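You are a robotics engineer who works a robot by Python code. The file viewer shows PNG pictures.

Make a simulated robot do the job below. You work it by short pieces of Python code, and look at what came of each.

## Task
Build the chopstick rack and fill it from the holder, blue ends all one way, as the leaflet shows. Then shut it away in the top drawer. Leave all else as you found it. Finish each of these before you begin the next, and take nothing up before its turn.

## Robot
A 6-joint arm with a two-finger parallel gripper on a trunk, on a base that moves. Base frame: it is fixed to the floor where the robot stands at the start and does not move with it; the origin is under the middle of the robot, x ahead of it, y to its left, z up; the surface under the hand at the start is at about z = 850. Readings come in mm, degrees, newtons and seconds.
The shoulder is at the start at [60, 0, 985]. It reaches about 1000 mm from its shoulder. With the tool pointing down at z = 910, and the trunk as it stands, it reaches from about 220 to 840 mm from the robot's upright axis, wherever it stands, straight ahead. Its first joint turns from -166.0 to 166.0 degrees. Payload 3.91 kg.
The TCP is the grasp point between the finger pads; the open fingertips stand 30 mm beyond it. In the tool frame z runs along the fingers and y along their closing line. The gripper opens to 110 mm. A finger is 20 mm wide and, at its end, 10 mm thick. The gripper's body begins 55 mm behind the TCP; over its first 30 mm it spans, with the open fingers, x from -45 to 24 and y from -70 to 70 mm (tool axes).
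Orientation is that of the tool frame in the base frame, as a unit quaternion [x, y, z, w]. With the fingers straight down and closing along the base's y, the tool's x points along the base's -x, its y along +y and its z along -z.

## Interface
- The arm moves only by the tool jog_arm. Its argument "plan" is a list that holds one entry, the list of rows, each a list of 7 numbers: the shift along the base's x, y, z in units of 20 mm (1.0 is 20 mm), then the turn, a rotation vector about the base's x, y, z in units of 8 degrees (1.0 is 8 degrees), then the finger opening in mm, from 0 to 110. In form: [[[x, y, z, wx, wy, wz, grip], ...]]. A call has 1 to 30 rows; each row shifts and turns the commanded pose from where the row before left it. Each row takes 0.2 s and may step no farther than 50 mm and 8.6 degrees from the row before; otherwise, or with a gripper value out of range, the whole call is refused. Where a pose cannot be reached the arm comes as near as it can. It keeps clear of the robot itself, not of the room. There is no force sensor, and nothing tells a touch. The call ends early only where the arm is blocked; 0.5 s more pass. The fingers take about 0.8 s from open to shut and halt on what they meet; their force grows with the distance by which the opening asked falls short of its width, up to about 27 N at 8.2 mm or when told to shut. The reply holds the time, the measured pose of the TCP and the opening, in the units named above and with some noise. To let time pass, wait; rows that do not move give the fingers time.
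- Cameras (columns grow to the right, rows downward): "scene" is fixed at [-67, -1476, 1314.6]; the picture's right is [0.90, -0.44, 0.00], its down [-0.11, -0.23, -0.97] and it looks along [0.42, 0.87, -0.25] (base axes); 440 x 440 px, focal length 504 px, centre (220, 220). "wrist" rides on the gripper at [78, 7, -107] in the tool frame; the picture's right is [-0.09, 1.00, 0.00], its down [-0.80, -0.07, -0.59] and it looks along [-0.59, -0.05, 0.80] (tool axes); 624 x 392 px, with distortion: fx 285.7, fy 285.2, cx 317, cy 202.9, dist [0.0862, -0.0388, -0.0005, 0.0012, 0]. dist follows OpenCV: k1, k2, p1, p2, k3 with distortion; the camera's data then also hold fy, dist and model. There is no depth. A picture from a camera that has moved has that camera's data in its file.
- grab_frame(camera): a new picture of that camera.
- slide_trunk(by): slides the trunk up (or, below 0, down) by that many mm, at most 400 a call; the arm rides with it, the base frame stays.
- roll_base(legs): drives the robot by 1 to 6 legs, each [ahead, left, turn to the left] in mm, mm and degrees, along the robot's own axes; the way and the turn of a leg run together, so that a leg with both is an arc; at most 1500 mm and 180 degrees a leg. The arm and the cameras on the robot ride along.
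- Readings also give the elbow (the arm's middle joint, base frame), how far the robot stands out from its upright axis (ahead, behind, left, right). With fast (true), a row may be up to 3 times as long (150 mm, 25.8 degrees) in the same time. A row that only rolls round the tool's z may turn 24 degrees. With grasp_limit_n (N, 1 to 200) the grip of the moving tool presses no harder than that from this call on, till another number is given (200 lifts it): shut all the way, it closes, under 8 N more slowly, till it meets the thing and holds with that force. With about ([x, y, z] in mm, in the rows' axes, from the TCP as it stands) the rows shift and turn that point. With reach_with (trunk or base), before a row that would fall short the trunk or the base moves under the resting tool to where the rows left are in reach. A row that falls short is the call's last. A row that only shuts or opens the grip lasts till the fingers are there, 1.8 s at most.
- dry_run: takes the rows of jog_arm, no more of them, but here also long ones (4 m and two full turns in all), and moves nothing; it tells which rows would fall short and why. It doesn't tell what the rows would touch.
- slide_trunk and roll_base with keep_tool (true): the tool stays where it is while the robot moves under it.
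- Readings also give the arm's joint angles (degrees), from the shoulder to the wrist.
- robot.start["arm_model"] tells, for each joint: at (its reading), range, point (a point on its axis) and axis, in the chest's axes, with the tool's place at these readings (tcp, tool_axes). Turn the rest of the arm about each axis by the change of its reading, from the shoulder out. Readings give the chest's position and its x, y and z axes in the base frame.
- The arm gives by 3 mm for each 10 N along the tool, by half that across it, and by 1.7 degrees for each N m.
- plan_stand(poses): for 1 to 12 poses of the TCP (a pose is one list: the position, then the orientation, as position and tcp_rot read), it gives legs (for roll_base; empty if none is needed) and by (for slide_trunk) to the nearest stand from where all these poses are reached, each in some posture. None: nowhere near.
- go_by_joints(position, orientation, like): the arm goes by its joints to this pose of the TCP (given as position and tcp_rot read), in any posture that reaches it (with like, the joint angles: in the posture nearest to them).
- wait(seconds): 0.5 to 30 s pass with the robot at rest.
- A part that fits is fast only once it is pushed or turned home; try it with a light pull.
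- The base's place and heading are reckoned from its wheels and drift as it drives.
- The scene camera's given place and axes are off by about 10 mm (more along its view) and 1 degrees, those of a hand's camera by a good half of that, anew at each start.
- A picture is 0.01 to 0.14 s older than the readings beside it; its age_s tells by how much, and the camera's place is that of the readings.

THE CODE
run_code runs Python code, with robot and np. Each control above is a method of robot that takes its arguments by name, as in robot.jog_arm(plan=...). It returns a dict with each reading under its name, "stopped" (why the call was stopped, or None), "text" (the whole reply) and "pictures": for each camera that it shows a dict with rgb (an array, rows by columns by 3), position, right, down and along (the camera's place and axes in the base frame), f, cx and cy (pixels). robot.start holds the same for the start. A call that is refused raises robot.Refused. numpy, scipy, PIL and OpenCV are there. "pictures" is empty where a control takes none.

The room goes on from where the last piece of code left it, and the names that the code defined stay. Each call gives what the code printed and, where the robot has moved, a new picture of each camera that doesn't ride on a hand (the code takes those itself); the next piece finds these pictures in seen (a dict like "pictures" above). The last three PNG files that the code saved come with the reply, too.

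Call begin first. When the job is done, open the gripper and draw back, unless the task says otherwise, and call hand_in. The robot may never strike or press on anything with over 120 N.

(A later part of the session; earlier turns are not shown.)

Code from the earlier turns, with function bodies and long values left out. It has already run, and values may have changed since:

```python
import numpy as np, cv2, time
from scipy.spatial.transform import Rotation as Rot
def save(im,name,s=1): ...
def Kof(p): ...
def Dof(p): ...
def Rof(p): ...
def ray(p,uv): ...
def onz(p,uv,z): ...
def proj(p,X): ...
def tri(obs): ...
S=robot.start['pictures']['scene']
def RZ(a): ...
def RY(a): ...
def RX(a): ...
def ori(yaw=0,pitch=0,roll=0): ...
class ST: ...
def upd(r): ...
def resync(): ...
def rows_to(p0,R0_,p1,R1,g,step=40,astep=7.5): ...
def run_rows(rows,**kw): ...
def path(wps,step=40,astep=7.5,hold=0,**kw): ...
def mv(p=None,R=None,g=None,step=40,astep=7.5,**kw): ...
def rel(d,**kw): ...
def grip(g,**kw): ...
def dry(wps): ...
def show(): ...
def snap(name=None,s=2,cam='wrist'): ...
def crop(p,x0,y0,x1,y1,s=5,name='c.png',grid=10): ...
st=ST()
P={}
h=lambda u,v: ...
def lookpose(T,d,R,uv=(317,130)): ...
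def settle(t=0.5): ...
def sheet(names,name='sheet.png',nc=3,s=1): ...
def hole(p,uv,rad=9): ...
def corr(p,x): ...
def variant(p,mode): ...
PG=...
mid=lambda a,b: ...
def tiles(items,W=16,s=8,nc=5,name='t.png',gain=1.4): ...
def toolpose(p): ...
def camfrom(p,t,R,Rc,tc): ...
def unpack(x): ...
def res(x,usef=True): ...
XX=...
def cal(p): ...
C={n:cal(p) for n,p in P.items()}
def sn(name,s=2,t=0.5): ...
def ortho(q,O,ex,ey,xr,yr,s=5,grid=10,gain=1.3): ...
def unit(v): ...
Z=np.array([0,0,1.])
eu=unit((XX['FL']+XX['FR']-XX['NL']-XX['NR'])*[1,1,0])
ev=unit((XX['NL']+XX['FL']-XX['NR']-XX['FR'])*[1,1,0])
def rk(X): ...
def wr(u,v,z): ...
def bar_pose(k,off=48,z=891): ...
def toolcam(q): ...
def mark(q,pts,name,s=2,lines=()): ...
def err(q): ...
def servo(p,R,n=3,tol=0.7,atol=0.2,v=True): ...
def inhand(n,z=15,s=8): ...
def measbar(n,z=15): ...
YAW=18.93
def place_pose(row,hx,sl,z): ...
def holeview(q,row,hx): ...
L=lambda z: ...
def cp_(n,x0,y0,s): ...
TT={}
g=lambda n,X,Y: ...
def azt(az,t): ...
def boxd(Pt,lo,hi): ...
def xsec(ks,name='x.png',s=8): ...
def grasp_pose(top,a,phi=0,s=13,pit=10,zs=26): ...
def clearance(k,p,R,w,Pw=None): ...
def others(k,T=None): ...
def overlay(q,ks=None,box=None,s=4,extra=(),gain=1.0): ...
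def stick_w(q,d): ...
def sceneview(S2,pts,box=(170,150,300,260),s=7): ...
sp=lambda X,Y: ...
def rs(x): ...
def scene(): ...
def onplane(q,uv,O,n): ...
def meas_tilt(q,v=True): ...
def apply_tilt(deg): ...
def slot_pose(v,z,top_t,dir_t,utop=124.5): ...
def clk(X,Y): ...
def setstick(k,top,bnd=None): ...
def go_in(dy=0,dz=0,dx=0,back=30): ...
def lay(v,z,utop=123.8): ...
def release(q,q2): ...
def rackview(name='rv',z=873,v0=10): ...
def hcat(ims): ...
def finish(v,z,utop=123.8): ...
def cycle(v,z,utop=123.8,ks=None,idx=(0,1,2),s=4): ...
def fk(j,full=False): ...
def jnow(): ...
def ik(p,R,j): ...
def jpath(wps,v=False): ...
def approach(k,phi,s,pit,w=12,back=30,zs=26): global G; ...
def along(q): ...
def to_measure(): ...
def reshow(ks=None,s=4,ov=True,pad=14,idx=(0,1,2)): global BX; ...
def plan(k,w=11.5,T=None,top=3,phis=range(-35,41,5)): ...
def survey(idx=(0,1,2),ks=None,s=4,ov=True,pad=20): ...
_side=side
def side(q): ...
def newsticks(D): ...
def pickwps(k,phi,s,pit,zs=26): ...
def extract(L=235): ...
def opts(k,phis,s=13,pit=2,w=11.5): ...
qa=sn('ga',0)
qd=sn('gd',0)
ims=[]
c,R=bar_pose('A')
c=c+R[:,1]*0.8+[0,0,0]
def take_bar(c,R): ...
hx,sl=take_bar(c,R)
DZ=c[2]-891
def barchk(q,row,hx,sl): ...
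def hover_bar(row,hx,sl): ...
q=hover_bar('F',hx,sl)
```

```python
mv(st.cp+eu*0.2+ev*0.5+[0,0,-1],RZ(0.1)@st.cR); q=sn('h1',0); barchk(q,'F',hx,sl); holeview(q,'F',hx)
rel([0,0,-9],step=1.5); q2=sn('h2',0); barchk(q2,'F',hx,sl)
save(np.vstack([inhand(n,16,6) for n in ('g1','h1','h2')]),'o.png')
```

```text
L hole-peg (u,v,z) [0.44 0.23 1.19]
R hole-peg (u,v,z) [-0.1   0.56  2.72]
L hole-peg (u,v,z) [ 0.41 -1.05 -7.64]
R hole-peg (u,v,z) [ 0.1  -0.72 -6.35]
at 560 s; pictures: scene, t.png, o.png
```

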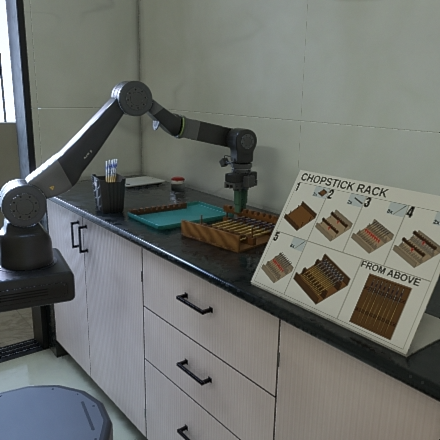

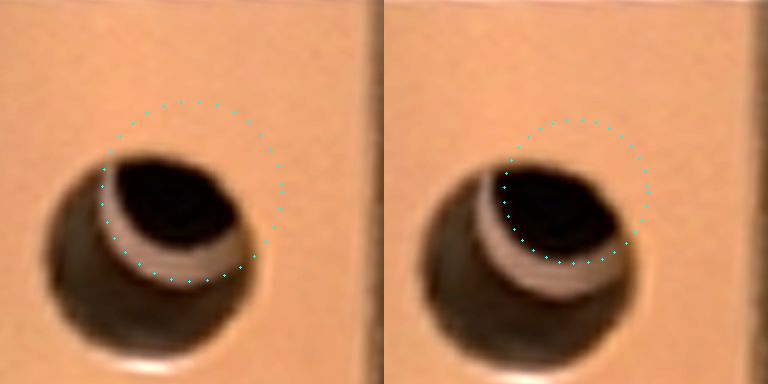

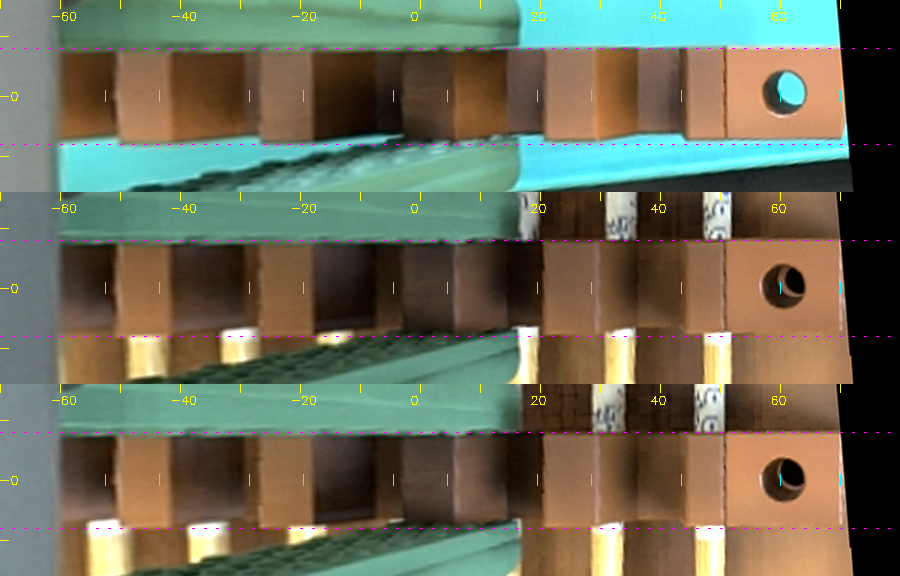

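```python
rel(ev*0.4+[0,0,-20],step=3); q=sn('h3',0); barchk(q,'F',hx,sl)
grip(28); rel([0,0,70],step=15)
v=(wr(0,0,890),250,ori(YAW,-10),(317,125)); mv(lookpose(*v),v[2],g=110); q=sn('k1',0)
mark(q,[XX[k] for k in PG],'k.png',1.5,lines=[(wr(52,-118,902),wr(52,118,902)),(wr(68,-118,902),wr(68,118,902))])
c,R=bar_pose('D',-24,891); c=c-R[:,1]*0.8
mv(c+[0,0,100],R,g=23,step=30); mv(c+[0,0,22],step=15); q=servo(c+[0,0,22],R,2,0.8,0.3,v=False)
save(q['rgb'][:270],'g.png',1.5)
```

```text
L hole-peg (u,v,z) [  1.13   0.07 -26.56]
R hole-peg (u,v,z) [  0.34   0.4  -26.01]
  dev [3.22 2.64 2.4 ] 0.65
at 576 s; pictures: scene, k.png, g.png
```

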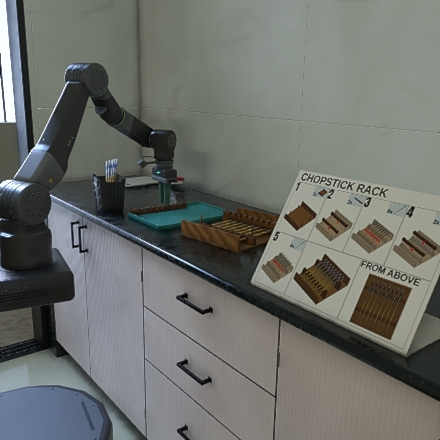

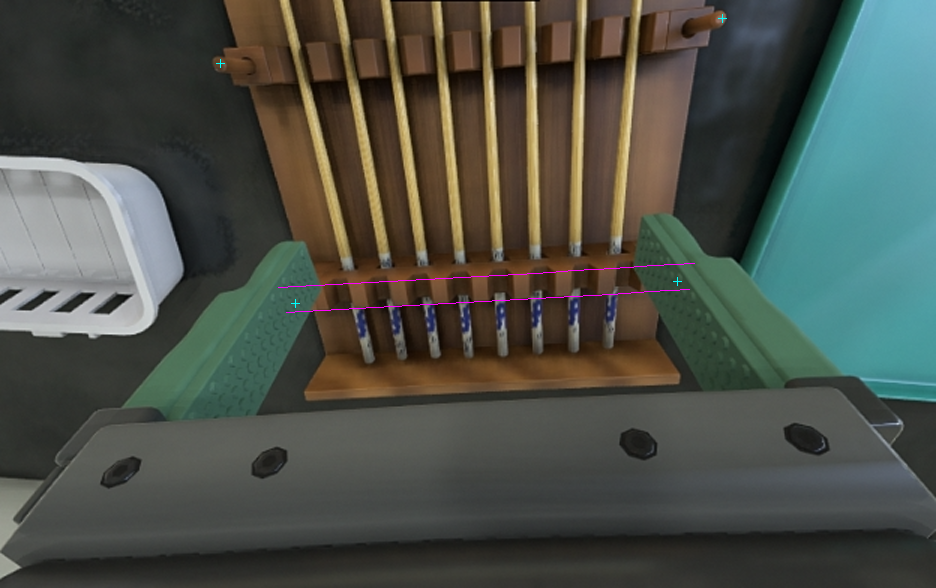

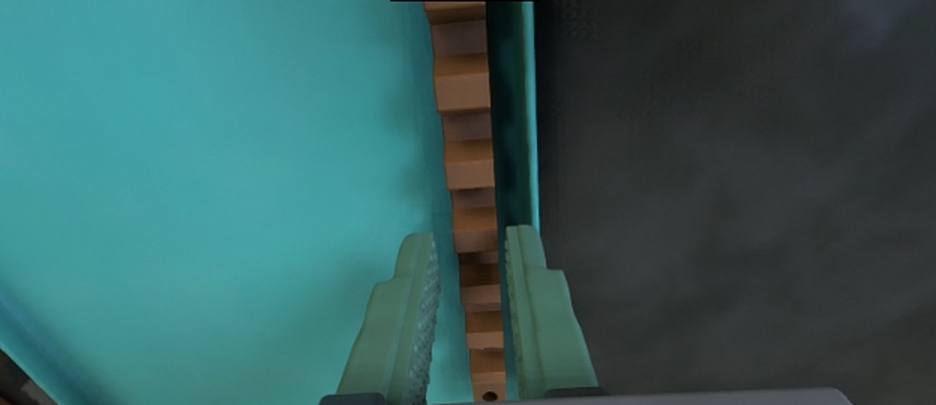

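```python
rel([0,0,-21],step=5); print(grip(0)); q0=sn('_',0)
sh=-R[:,1]*80-R[:,0]*35
rel([0,0,8],step=4); rel(sh,step=15); rel([0,0,-7.8],step=3); q1=sn('_',0); grip(28)
d=(q1['T']-q0['T'])*[1,1,0]-R[:,1]*0.8
XX['Dn']=XX['Dn']+d;XX['Df']=XX['Df']+d; XX['Dn'][2]=876.2
rel([0,0,24],step=12); c,R=bar_pose('D'); mv(c+[0,0,24],R,step=20); q=servo(c+[0,0,24],R,1,0.8,0.3,v=False)
mark(q,[XX['Dn']],'g.png',1.5,lines=[(XX['Dn'],XX['Df'])])
```

```text
dev [2.51 1.07 6.15] 0.67 
15.4
  dev [1.97 3.42 2.25] 0.59
at 587 s; pictures: scene, g.png
```

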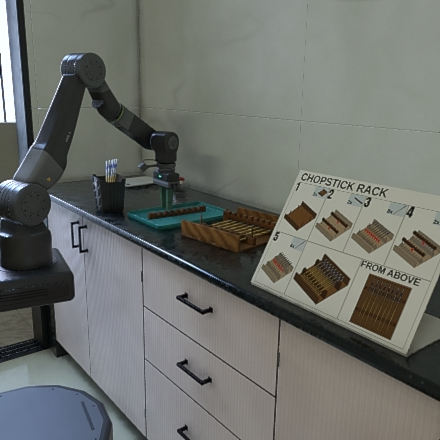

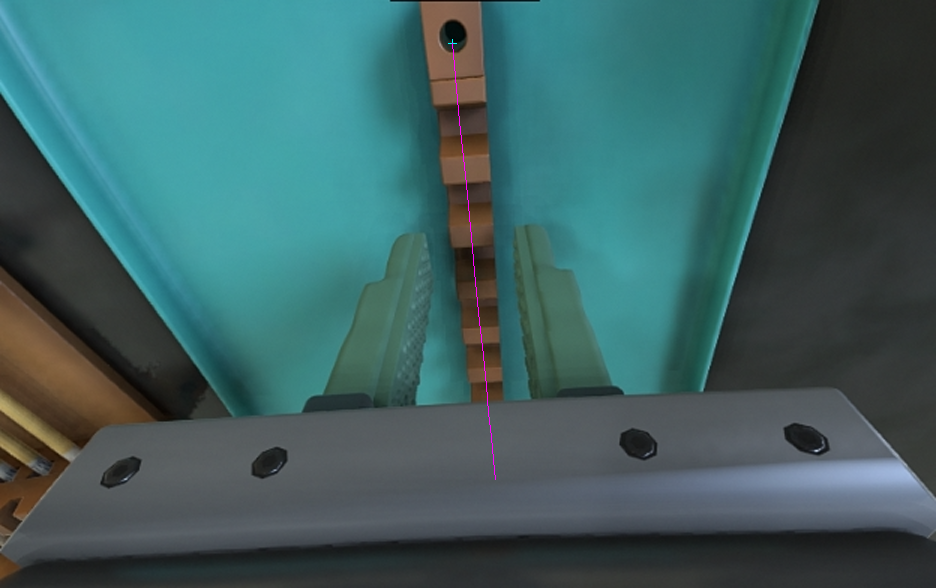

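```python
print(err(q)); st.cp=st.cp+err(q)[0]*0.85
c=c+R[:,0]*2
hx,sl=take_bar(c,R); DZ=0
q=hover_bar('N',hx,sl); mark(q,[XX['FL']],'g.png',1.5)
```

```text
(array([1.97, 1.68, 0.17]), array([-0.34, -0.12,  0.55]))
15.3
hole [60.08  0.34  3.77] edge [-7.5  -7.61 -7.4  -7.37 -7.43 -7.46 -7.42] [7.59 7.65 8.2  8.15 8.23 8.26 8.23] slope deg 0.07
  servo [0.49 0.2  0.28] [ 0.11 -0.39 -0.56]
  servo [ 0.26  0.75 -0.44] [ 0.29 -0.03 -0.03]
  servo [ 0.73 -0.08 -0.23] [-0.24  0.17  0.04]
L hole-peg (u,v,z) [-0.44  0.23  3.12]
R hole-peg (u,v,z) [-0.66  0.61  2.9 ]
at 602 s; pictures: scene, t.png, g.png
```

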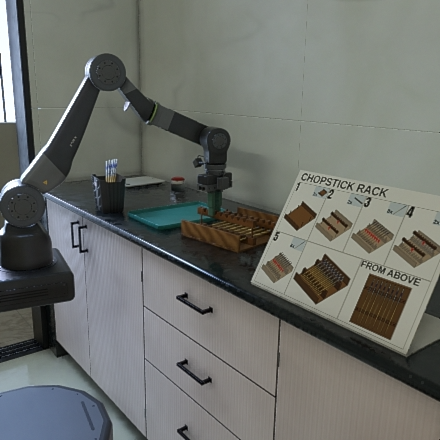

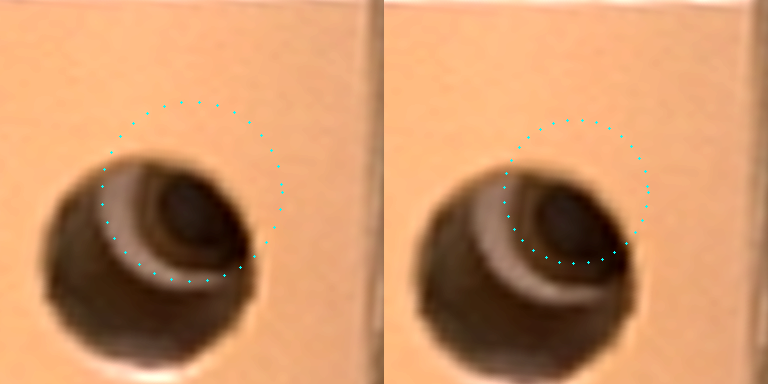

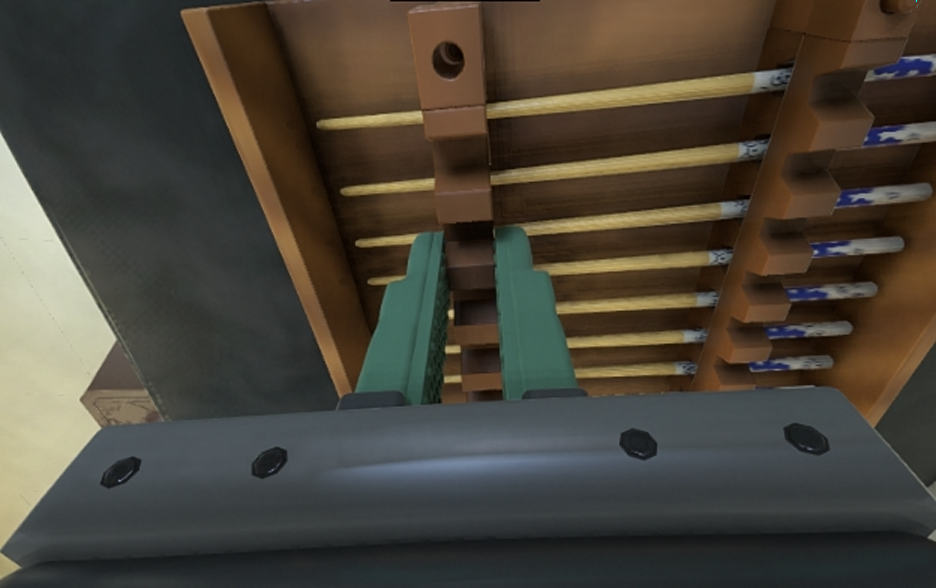

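```python
mv(st.cp+eu*0.5-ev*0.7+[0,0,-1]); q=sn('h1',0); barchk(q,'N',hx,sl); holeview(q,'N',hx)
rel([0,0,-9],step=1.5); q2=sn('h2',0); barchk(q2,'N',hx,sl)
save(np.vstack([inhand(n,15,6) for n in ('g1','h1','h2')]),'o.png')
```

```text
L hole-peg (u,v,z) [ 0.33 -0.25  2.07]
R hole-peg (u,v,z) [0.19 0.13 1.92]
L hole-peg (u,v,z) [ 0.74  0.7  -6.51]
R hole-peg (u,v,z) [ 0.58  1.09 -6.45]
at 605 s; pictures: scene, t.png, o.png
```

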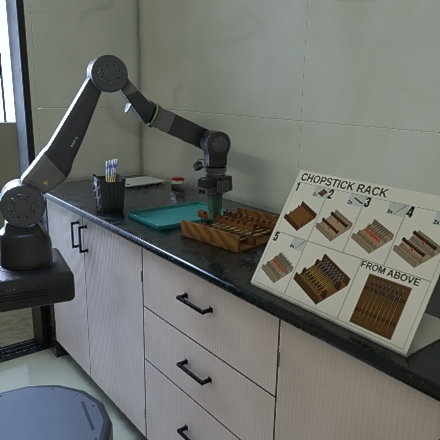

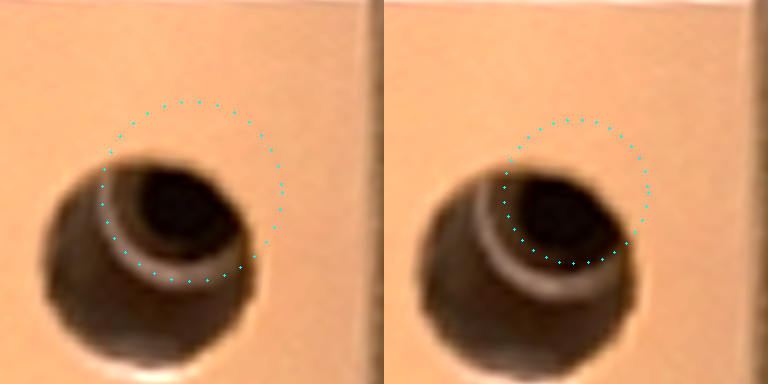

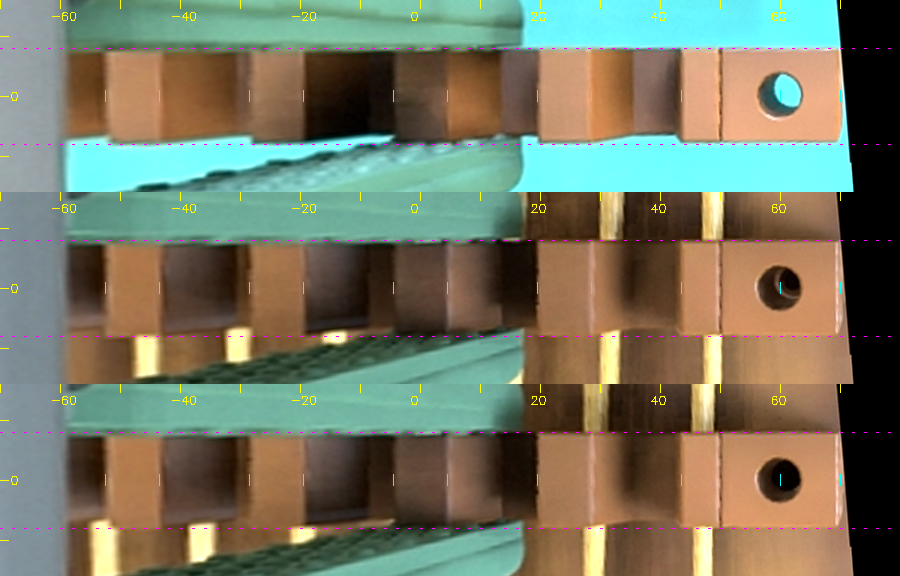

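```python
rel(-eu*0.3-ev*0.4+[0,0,-20.5],step=3); q=sn('h3',0); barchk(q,'N',hx,sl)
grip(28); rel([0,0,70],step=15)
v=(wr(-20,0,890),260,ori(YAW,15),(317,90)); mv(lookpose(*v),v[2],g=110); q=sn('k1',0)
mark(q,[XX[k] for k in PG],'k.png',2,lines=[(wr(52,-118,902),wr(52,118,902)),(wr(-68,-118,902),wr(-68,118,902))])
survey()
```

```text
L hole-peg (u,v,z) [  0.45  -1.09 -27.09]
R hole-peg (u,v,z) [  0.44  -0.71 -27.19]
at 625 s; pictures: scene, k.png, v.png
```

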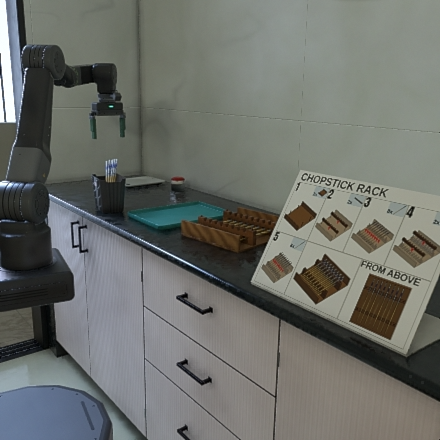

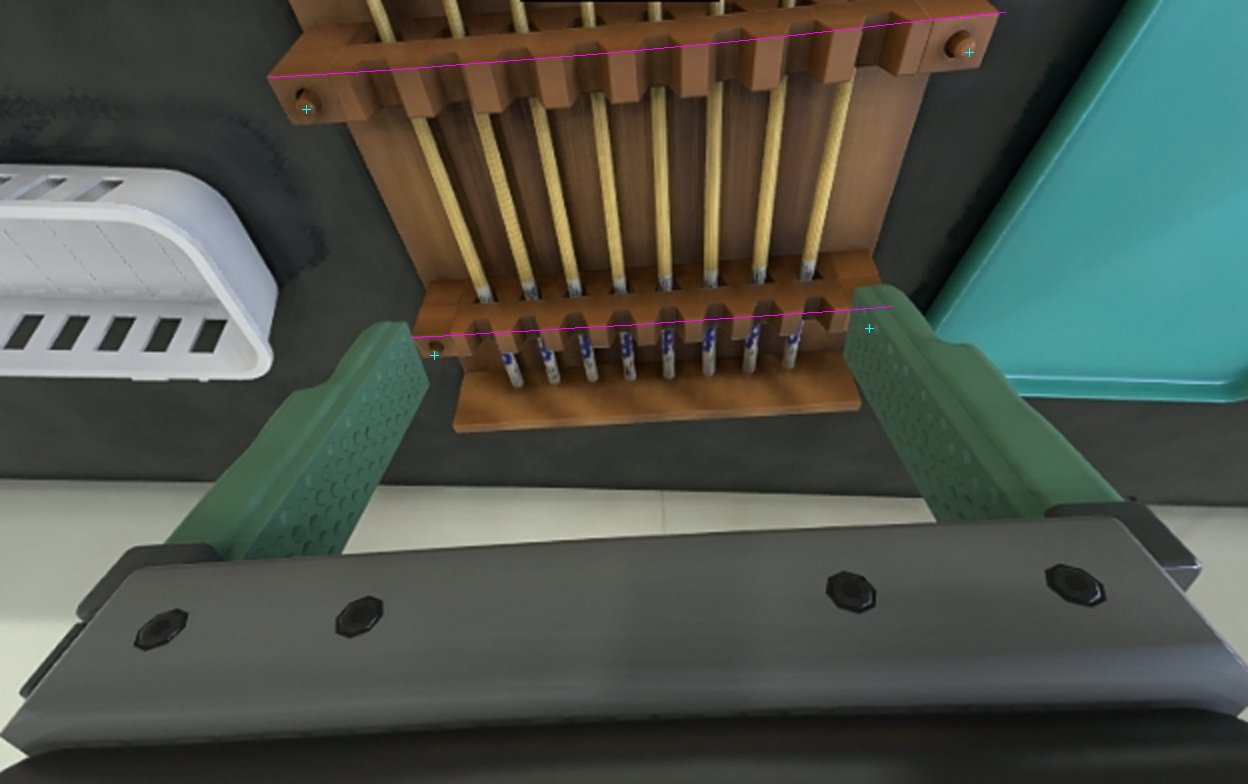

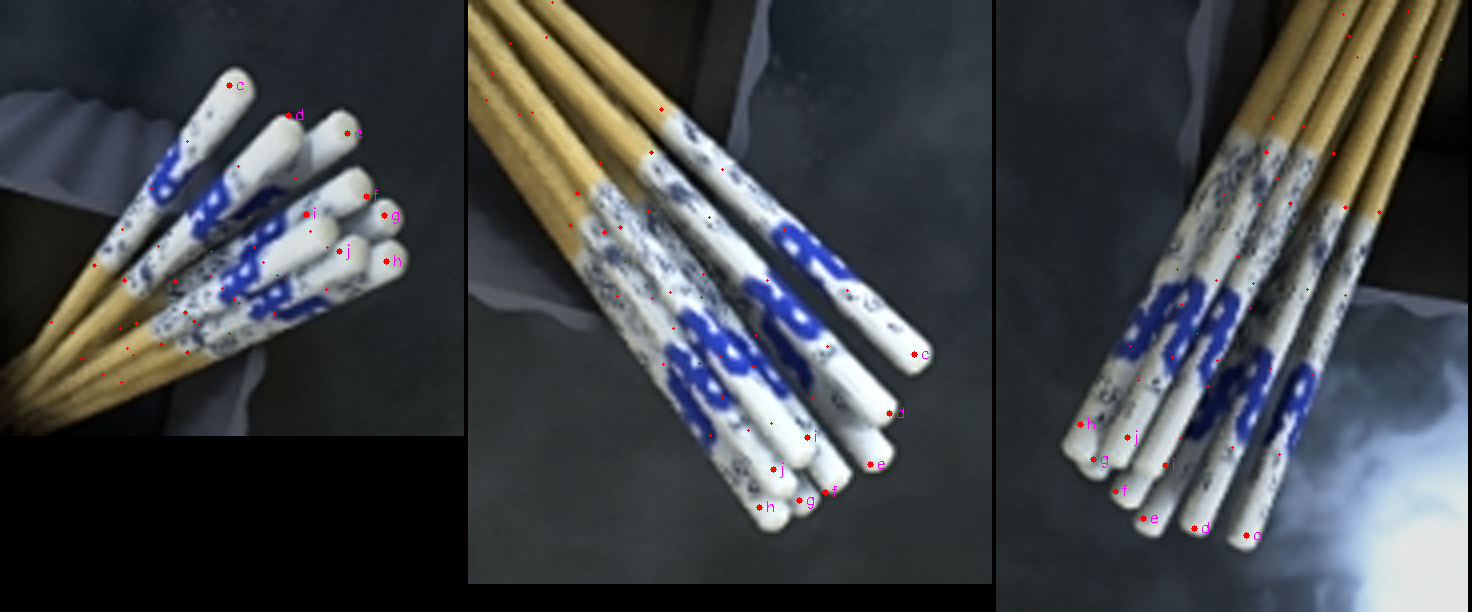

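```python
setstick('c',[(237,82),(919,360),(1243,540)],[(102,268),(672,118),(1372,223)])
setstick('d',[(289,130),(884,413),(1196,527)],[(136,290),(650,161),(1336,205)])
setstick('e',[(345,124),(880,460),(1149,528)])
setstick('f',[(358,180),(838,482),(1127,498)])
setstick('g',[(388,211),(806,505),(1094,470)])
setstick('h',[(392,254),(773,519),(1077,451)],[(214,352),(588,258),(1244,135)])
setstick('i',[(323,229),(798,455),(1148,478)],[(158,332),(600,189),(1305,148)])
setstick('j',[(354,249),(784,488),(1114,462)],[(176,345),(588,219),(1272,143)])
save(xsec(list(TT),s=7)[170:470],'x.png')
PH=list(range(-65,-29,5))+list(range(-10,46,5))
for k in TT: print(k,plan(k,phis=PH,top=2))
```

```text
c [ 425.98  480.41 1016.01] err 0.5 L 78.3 err 1.2 az 72 tilt 51.2 bottom [369.89 303.64 866.84]
d [ 436.67  476.48 1020.8 ] err 0.8 L 79.9 err 1.0 az 70 tilt 48.9 bottom [376.65 307.39 864.45]
e [ 446.66  479.64 1019.04] err 0.5 az 69 tilt 47.9 bottom [384.76 314.32 859.41]
f [ 451.88  471.92 1022.42] err 0.3 az 67 tilt 46.4 bottom [384.28 313.38 858.29]
g [ 459.44  467.63 1020.68] err 0.4 az 64 tilt 46.6 bottom [383.63 312.24 857.12]
h [ 462.33  461.5  1025.32] err 0.4 L 79.5 err 1.4 az 66 tilt 45.3 bottom [392.59 307.39 857.9 ]
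i [ 447.44  462.88 1027.2 ] err 1.3 L 83.1 err 1.0 az 67 tilt 43.6 bottom [383.08 312.   854.74]
j [ 454.48  461.31 1027.45] err 0.6 L 80.8 err 2.0 az 66 tilt 44.8 bottom [385.32 308.45 858.65]
c [(1.0, -65.0, 13.0, 0.0), (1.1, -65.0, 9.0, 0.0)]
d [(-5.1, 0.0, 13.0, 5.0), (-5.1, 0.0, 13.0, 0.0)]
e [(-7.2, -40.0, 13.0, 0.0), (-7.6, -40.0, 13.0, 5.0)]
f [(-7.6, 0.0, 13.0, 5.0), (-7.6, 0.0, 13.0, 0.0)]
g [(-7.5, 30.0, 13.0, 5.0), (-7.5, 30.0, 13.0, 0.0)]
h [(-5.1, 45.0, 13.0, 0.0), (-5.6, 45.0, 13.0, 5.0)]
i [(-2.8, -40.0, 13.0, 0.0), (-3.1, -45.0, 13.0, 5.0)]
j [(-6.3, 15.0, 13.0, 0.0), (-6.3, 20.0, 13.0, 0.0)]
at 625 s; pictures: x.png
```

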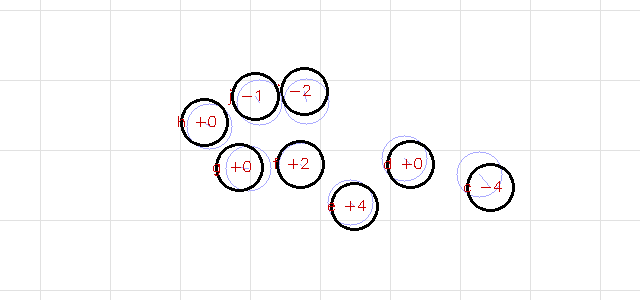

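```python
rim=np.array([(375,282),(474,297),(452,446),(350,436),(375,282)],float)
HP=np.array([(*(a*(1-t)+b*t),z) for a,b in zip(rim,rim[1:]) for t in np.linspace(0,1,25) for z in (975,950,925)])
def hclear(p,R):
    Pt=(HP-p)@R
    return min(boxd(Pt,(-45,-70,-200),(24,70,-55)).min(),boxd(Pt,(20,-25,-140),(105,40,-75)).min(),boxd(Pt,(-10,-20,-55),(10,20,30)).min())
def opts(k,phis,s=13,pit=2,w=11.5):
    for phi in phis:
        W=pickwps(k,phi,s,pit); print(k,phi,round(clearance(k,*W[2],w,others(k)),1),'holder %.0f'%hclear(*W[2]),jpath(W))
opts('c',(-55,-65,-75,-85),pit=4)
```

```text
c -55 -1.0 holder 32 err 0.0 min|j5| 51 j4 -95..6 j6 -43..90 maxstep 13
c -65 0.4 holder 32 err 0.0 min|j5| 55 j4 -94..6 j6 -43..91 maxstep 13
c -75 1.6 holder 32 err 0.0 min|j5| 58 j4 -93..6 j6 -43..92 maxstep 12
c -85 2.4 holder 31 err 0.0 min|j5| 60 j4 -92..6 j6 -43..92 maxstep 12
at 625 s; pictures: none, as the robot has not moved
```

```python
def tippath(k,phi,s,pit):
    W=pickwps(k,phi,s,pit); (p0,R0_),(p1,R1)=W[-2:]; rv=Rot.from_matrix(R1@R0_.T).as_rotvec(); tp=(TT[k][0]-TT[k][1]*238-W[2][0])@W[2][1]
    return np.array([p0+(np.array(p1)-p0)*t+Rot.from_rotvec(rv*t).as_matrix()@R0_@tp for t in np.linspace(0,1,6)]).round(0)
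print(tippath('c',-72,13,5)); print(dry(pickwps('c',-72,13,5)))
approach('c',-72,13,5,w=12,zs=25.7); go_in()
```

```text
[[ 425.  478. 1059.]
 [ 423.  408. 1059.]
 [ 424.  337. 1065.]
 [ 428.  264. 1076.]
 [ 437.  189. 1090.]
 [ 453.  114. 1106.]]
every row is in reach
err 0.0 min|j5| 56 j4 -95..6 j6 -43..93 maxstep 13
stick in tool [-13.94   0.05  55.99] [ 1.   -0.   -0.09] 11.8
w 6.0 top [-12.13  -1.02  25.01] dir [0.996, 0.002, -0.086]
at 637 s; pictures: scene, g.png
```

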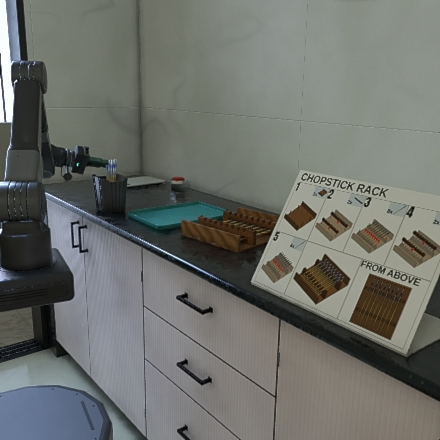

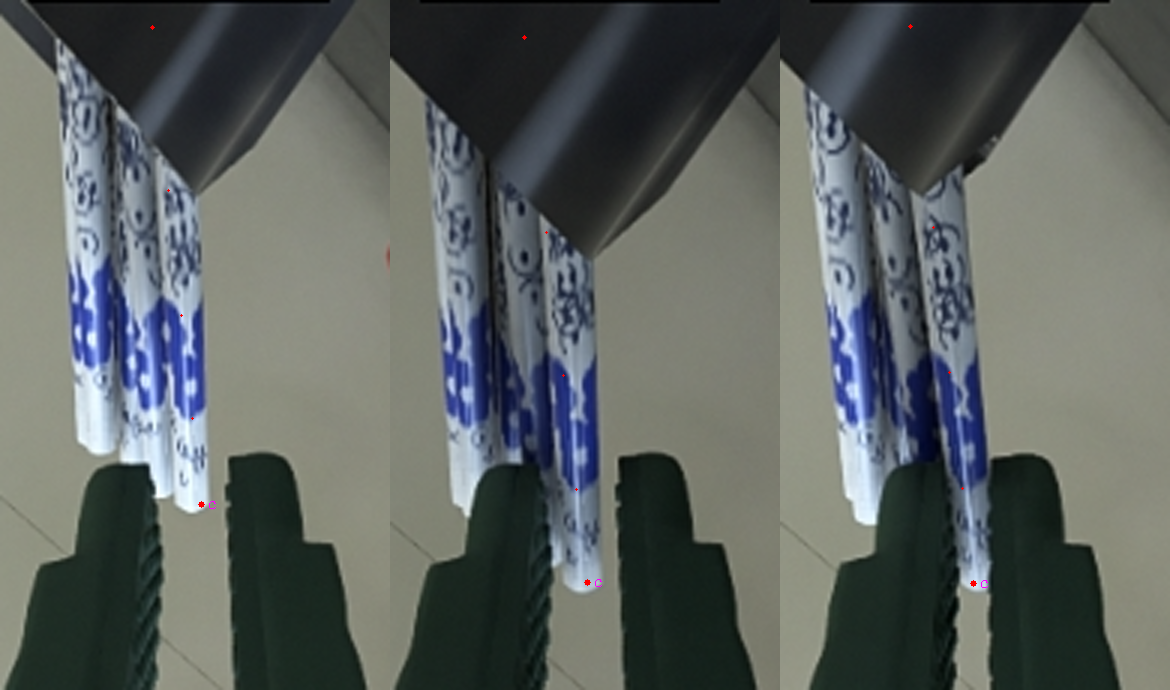

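```python
Sx=scene(); save(hcat([S['rgb'][140:225,75:150],Sx['rgb'][140:225,75:150]]),'sc.png',7)
save(np.vstack([C['in']['rgb'][:270],C['cl']['rgb'][:270]]),'g.png',1.5)
```

```text
at 637 s; pictures: sc.png, g.png
```

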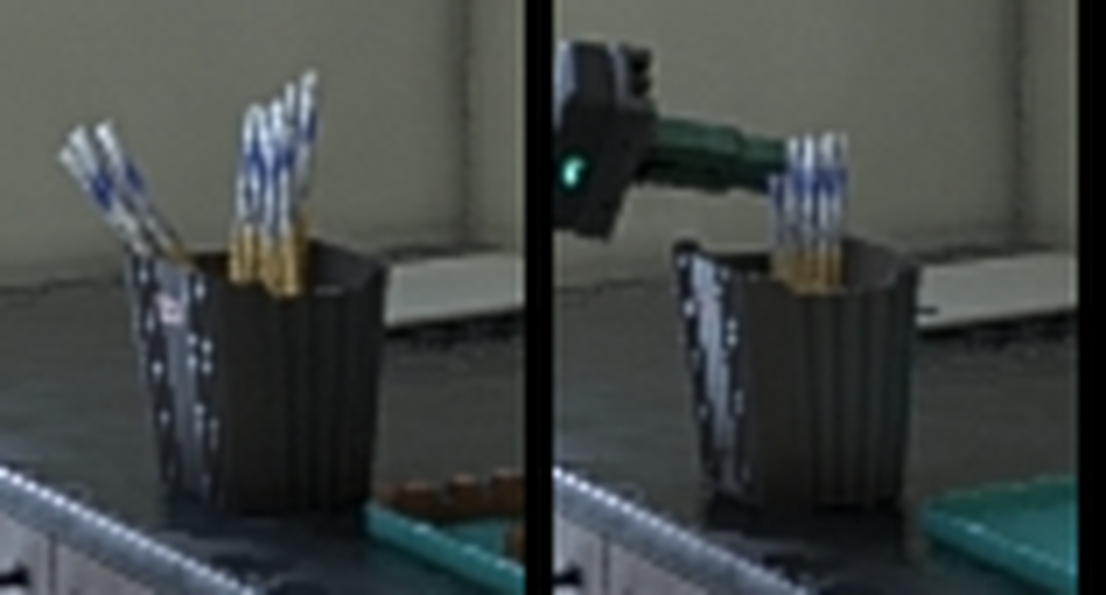

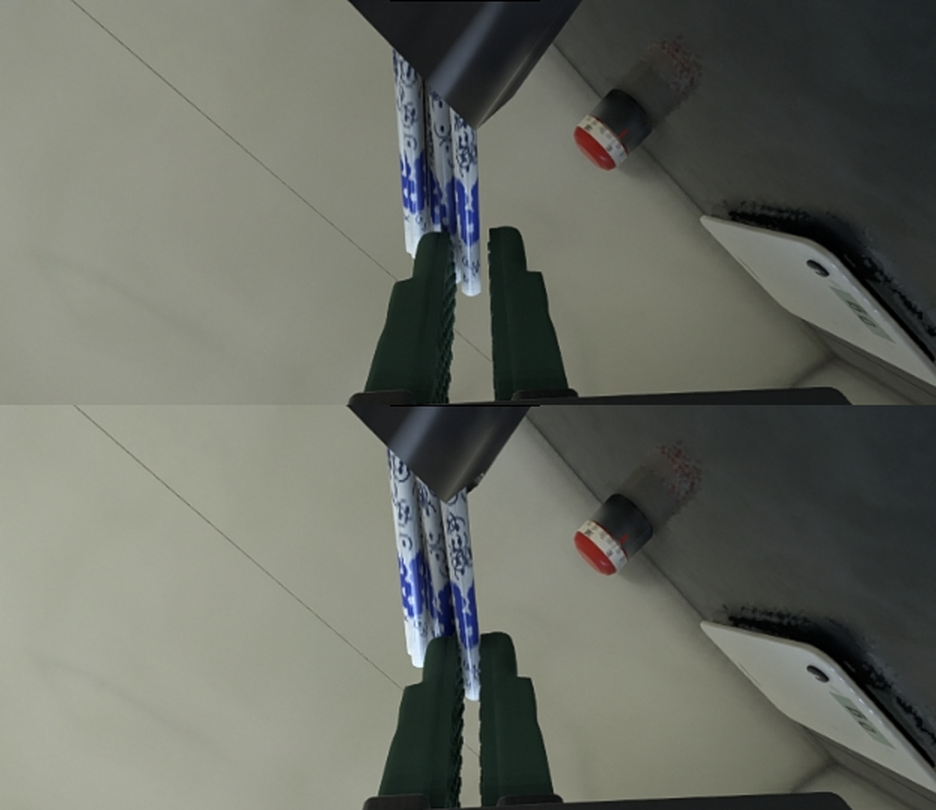

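```python
ps,Rs_=slot_pose(-84,896,(-13,0,26),(np.cos(.06),0,-np.sin(.06)));print(jpath([((720,-60,1070),Rs_),(ps+[0,0,45],Rs_),(ps,Rs_)]))
def extract(L=235):
    a=TT[G['k']][1]
    path([(st.cp+a*40,None,None,4),(st.cp+a*120,None,None,8),(st.cp+a*L,None,None,14),(st.cp+a*L+[0,0,45],None,None,20)]); sn('e3',0); G['sc']=scene(); print('out w',st.w)
    return 4<st.w<8
if extract() and to_measure():
    ps,Rs_=slot_pose(-84,896,G['top_t'],G['dir_t']); t=dry([(ps+[0,0,45],Rs_),(ps,Rs_)]); print(t)
    vv=-84 if t.startswith('every') else 84
    finish(vv,896); survey(); print(vv)
```

```text
err 0.0 min|j5| 35 j4 -93..2 j6 -28..93 maxstep 15
out w 6.0
score 17 drop at 160: 8.0 (2.9 deg), own slope 3.0, length 238
side [0.2 0.2 0.8] w 6.0
band edge 80.0
every row is in reach
laid [123.91 -82.35 897.1 ] [-114.08  -82.35  894.74] 6.0
-84
at 678 s; pictures: scene, sc.png, rv.png, v.png
```

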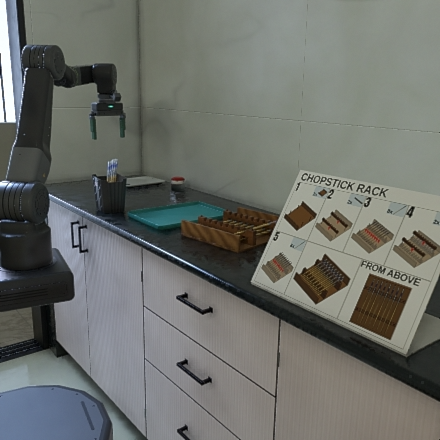

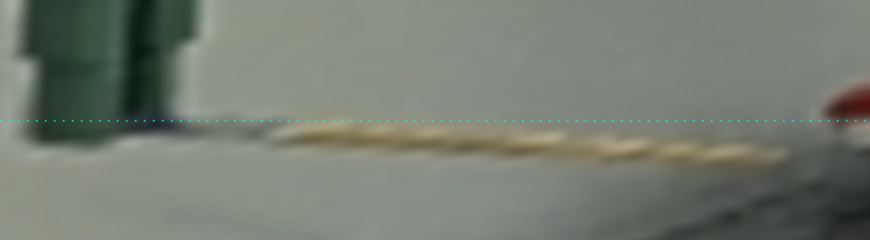

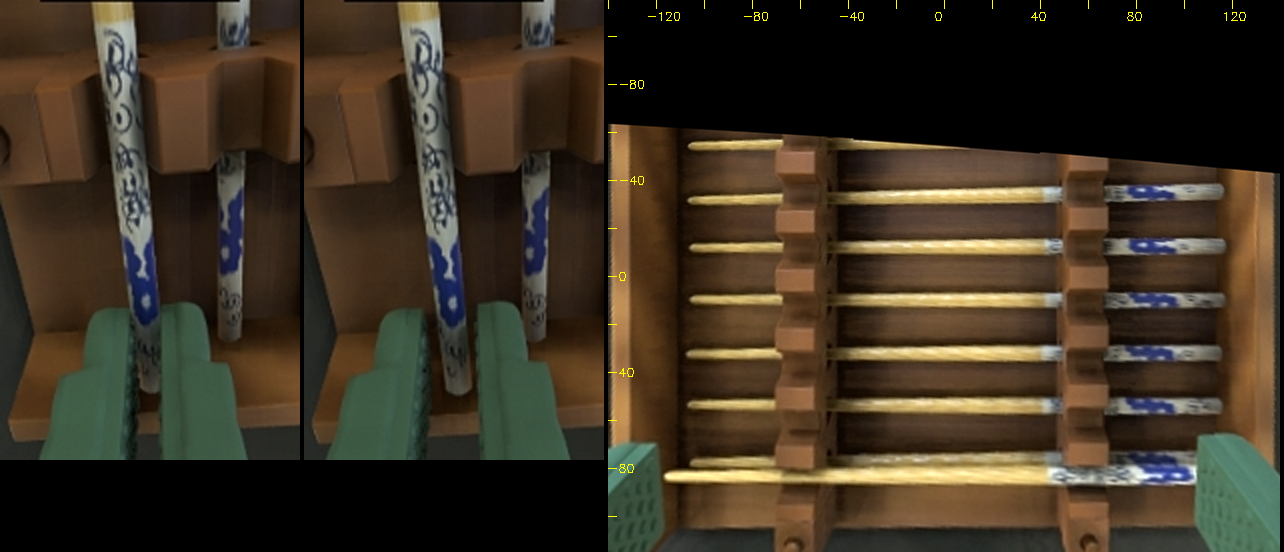

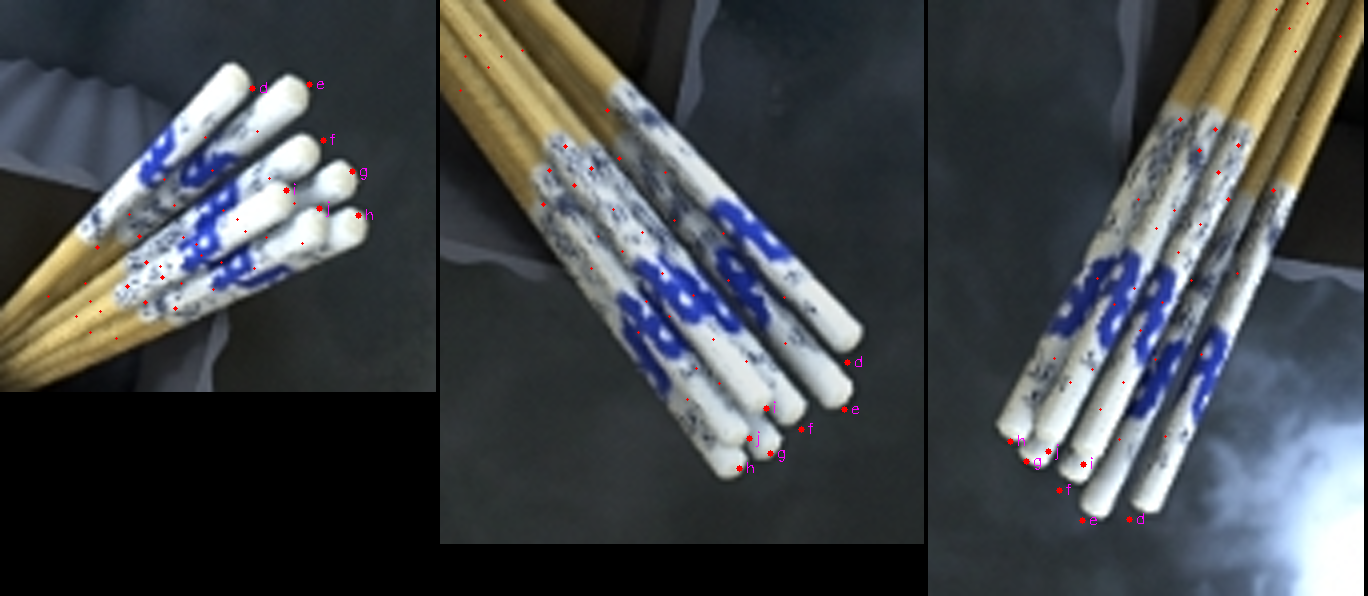

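```python
def floorfix():
    for k,(t,a) in TT.items():
        zb=t[2]-a[2]*238
        if 845<zb<870:
            zb=0.25*zb+0.75*857.5; c=(t[2]-zb)/238; hz=unit(a*[1,1,0]); TT[k][1]=hz*np.sqrt(1-c*c)+Z*c
setstick('d',[(234,76),(848,337),(1146,503)],[(88,237),(620,91),(1281,187)])
setstick('e',[(293,87),(839,393),(1097,508)],[(122,243),(617,132),(1246,198)])
setstick('f',[(304,147),(791,412),(1074,473)])
setstick('g',[(342,173),(768,447),(1035,460)])
setstick('h',[(351,222),(730,467),(1011,430)],[(172,318),(542,207),(1179,108)])
setstick('i',[(279,194),(756,402),(1084,452)],[(122,293),(550,139),(1241,124)])
setstick('j',[(312,222),(734,435),(1049,440)],[(143,314),(539,174),(1210,112)])
floorfix()
save(xsec(list(TT),s=7)[170:470],'x.png')
PH=list(range(-75,-29,5))+list(range(-10,46,5))
for k in TT: print(k,plan(k,phis=PH,top=2))
```

```text
d [ 433.64  476.06 1013.94] err 0.5 L 78.8 err 1.5 az 70 tilt 49.5 bottom [373.   305.56 859.36]
e [ 444.21  477.76 1016.82] err 0.5 L 78.7 err 1.3 az 68 tilt 50.3 bottom [374.82 308.19 864.92]
f [ 449.52  469.   1019.82] err 0.5 az 67 tilt 46.3 bottom [383.05 310.45 855.25]
g [ 457.67  466.74 1021.3 ] err 0.3 az 64 tilt 46.2 bottom [383.41 311.78 856.63]
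h [ 462.27  459.62 1024.96] err 0.6 L 79.2 err 1.5 az 66 tilt 46.0 bottom [392.02 303.46 859.66]
i [ 447.29  461.01 1025.27] err 0.7 L 82.6 err 0.5 az 68 tilt 43.9 bottom [384.22 308.36 853.91]
j [ 454.32  458.5  1027.83] err 0.4 L 80.5 err 0.9 az 67 tilt 44.6 bottom [388.24 304.93 858.43]
d [(1.1, -75.0, 13.0, 0.0), (1.0, -70.0, 13.0, 0.0)]
e [(-5.3, -75.0, 13.0, 5.0), (-5.3, -75.0, 13.0, 10.0)]
f [(-7.4, -35.0, 13.0, 0.0), (-7.7, -30.0, 13.0, 5.0)]
g [(-7.9, -35.0, 13.0, 5.0), (-7.9, -35.0, 13.0, 0.0)]
h [(-6.1, 45.0, 13.0, 0.0), (-6.6, 45.0, 13.0, 5.0)]
i [(-2.7, -50.0, 13.0, 0.0), (-2.7, -50.0, 9.0, 0.0)]
j [(-4.7, 15.0, 13.0, 0.0), (-4.9, 10.0, 13.0, 0.0)]
at 678 s; pictures: x.png
```

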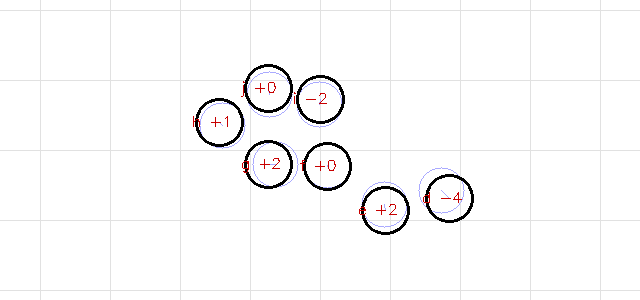

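```python
opts('d',(-68,),pit=6); approach('d',-68,13,6,w=12,zs=25.8); go_in()
```

```text
d -68 -0.0 holder 27 err 0.0 min|j5| 54 j4 -97..6 j6 -43..96 maxstep 13
err 0.0 min|j5| 54 j4 -97..6 j6 -43..96 maxstep 13
stick in tool [-12.91   0.2   57.23] [ 0.99  0.   -0.1 ] 11.5
w 5.4 top [-11.43  -1.44  25.9 ] dir [0.994, 0.007, -0.108]
at 690 s; pictures: scene, g.png
```

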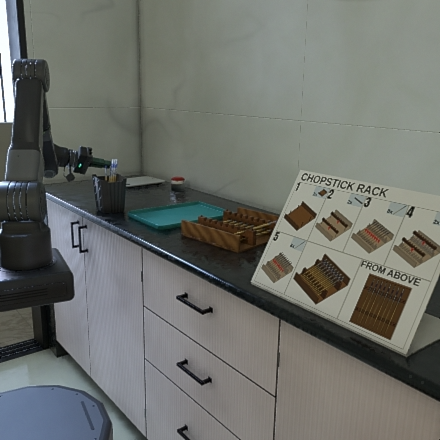

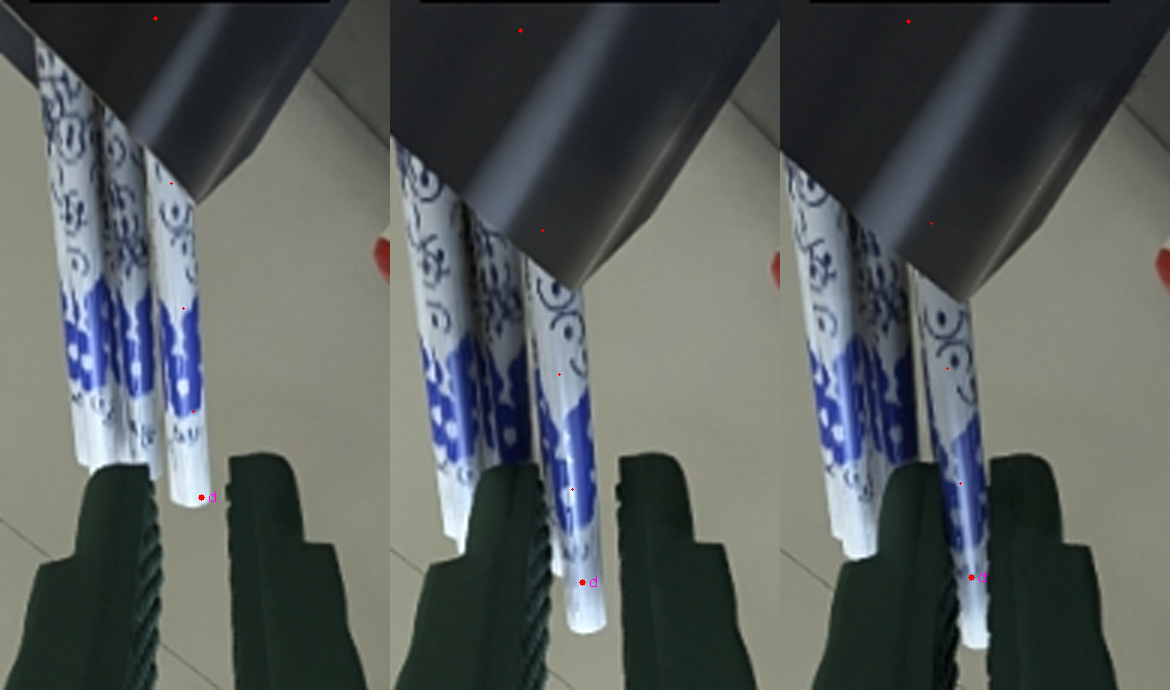

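```python
Sy=scene(); save(hcat([x['rgb'][140:225,65:140] for x in (S,Sx,Sy)]),'sc.png',7)
save(np.vstack([C[n]['rgb'][:230] for n in ('pre','in','cl')]),'g.png',1.3)
for n in ('pre','in','cl'): print(C[n]['T']-P[n]['cmd'],C[n]['position'])
```

```text
[-1.17  0.44 -0.78] [265.39 420.25 982.72]
[ 0.47  1.8  -1.62] [296.4  421.29 975.53]
[ 0.15  2.3  -1.09] [296.49 420.93 975.92]
at 690 s; pictures: sc.png, g.png
```

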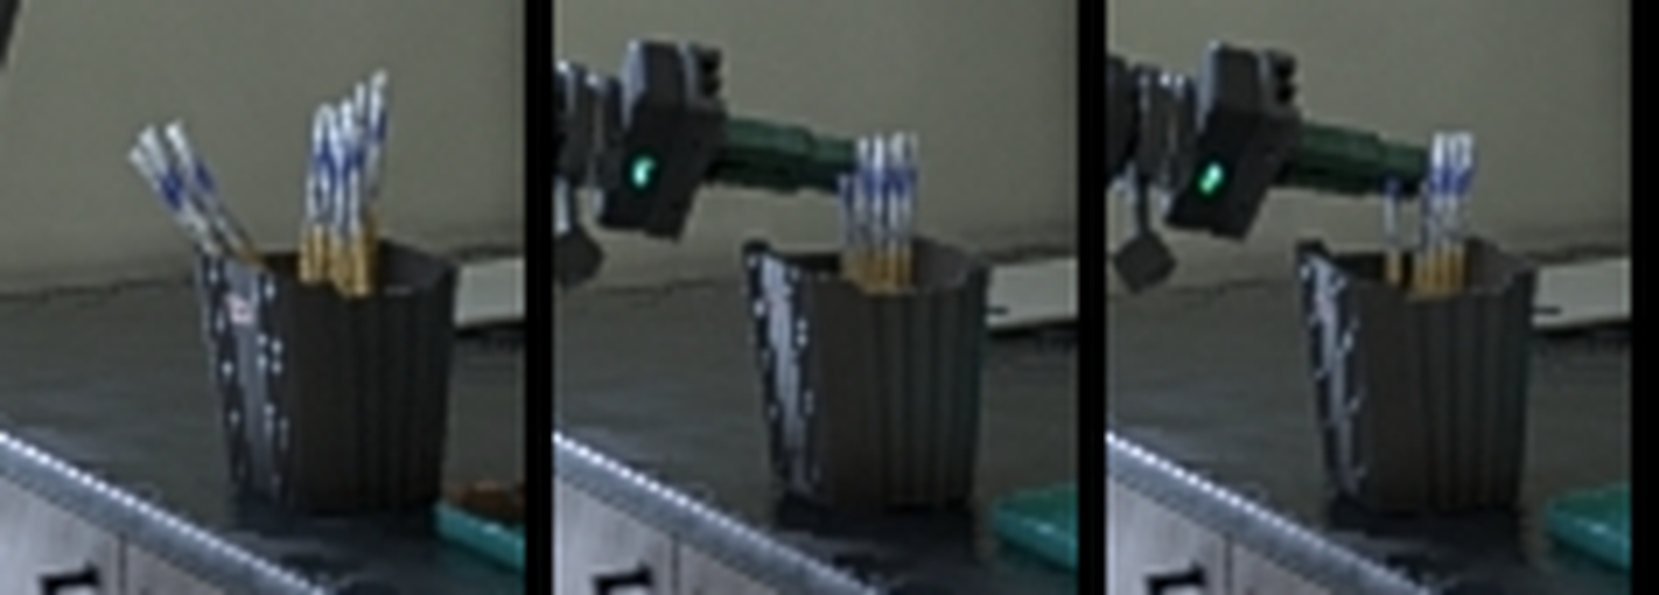

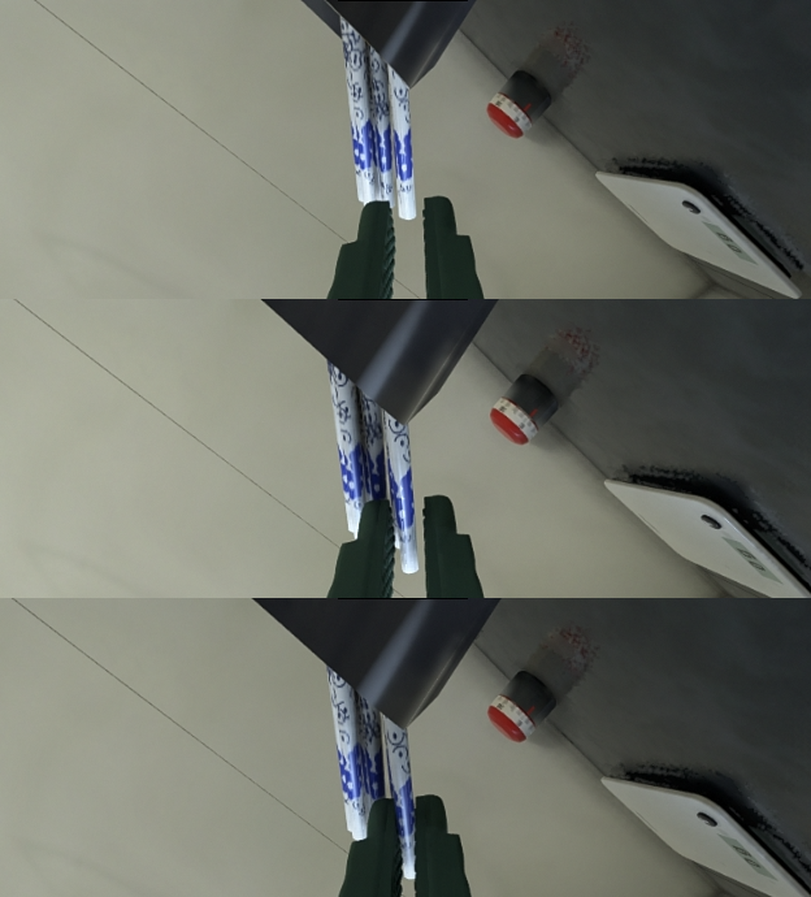

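```python
q=C['cl']; t0,a0=TT['d']; nt=q['T']+q['TR']@np.array([-13,0,12.5]); TT['d']=[nt,unit(nt-(t0-a0*238))]
G['top_t']=np.array([-13,0,12.5]); G['dir_t']=-TT['d'][1]@q['TR']; print(G['dir_t'],proj(q,nt))
if extract():
    G['dir_t'][1]=0; _,Rm=slot_pose(0,874,G['top_t'],G['dir_t'])
    path([((560,300,1170),ori(60,15)),((720,-60,1057),Rm)],step=32,astep=6.5)
    q=sn('m',0); sc,b,t,up,d,im=meas_tilt(q); save(im,'sc.png'); print(along(q),_side(q))
    save(overlay(q,[],(250,0,380,240),3,extra=[stick_w(q,d) for d in (0,20,40,80)]),'g.png')
```

```text
[ 1.    0.   -0.05] [316.05 209.46]
  dev [ 1.65  3.77 -2.4 ] 0.69 
out w 5.4
score 16 drop at 160: 0.2 (0.1 deg), own slope -0.2, length 235
76.0 [ 0.2  0.  -0.2]
at 704 s; pictures: scene, sc.png, g.png
```

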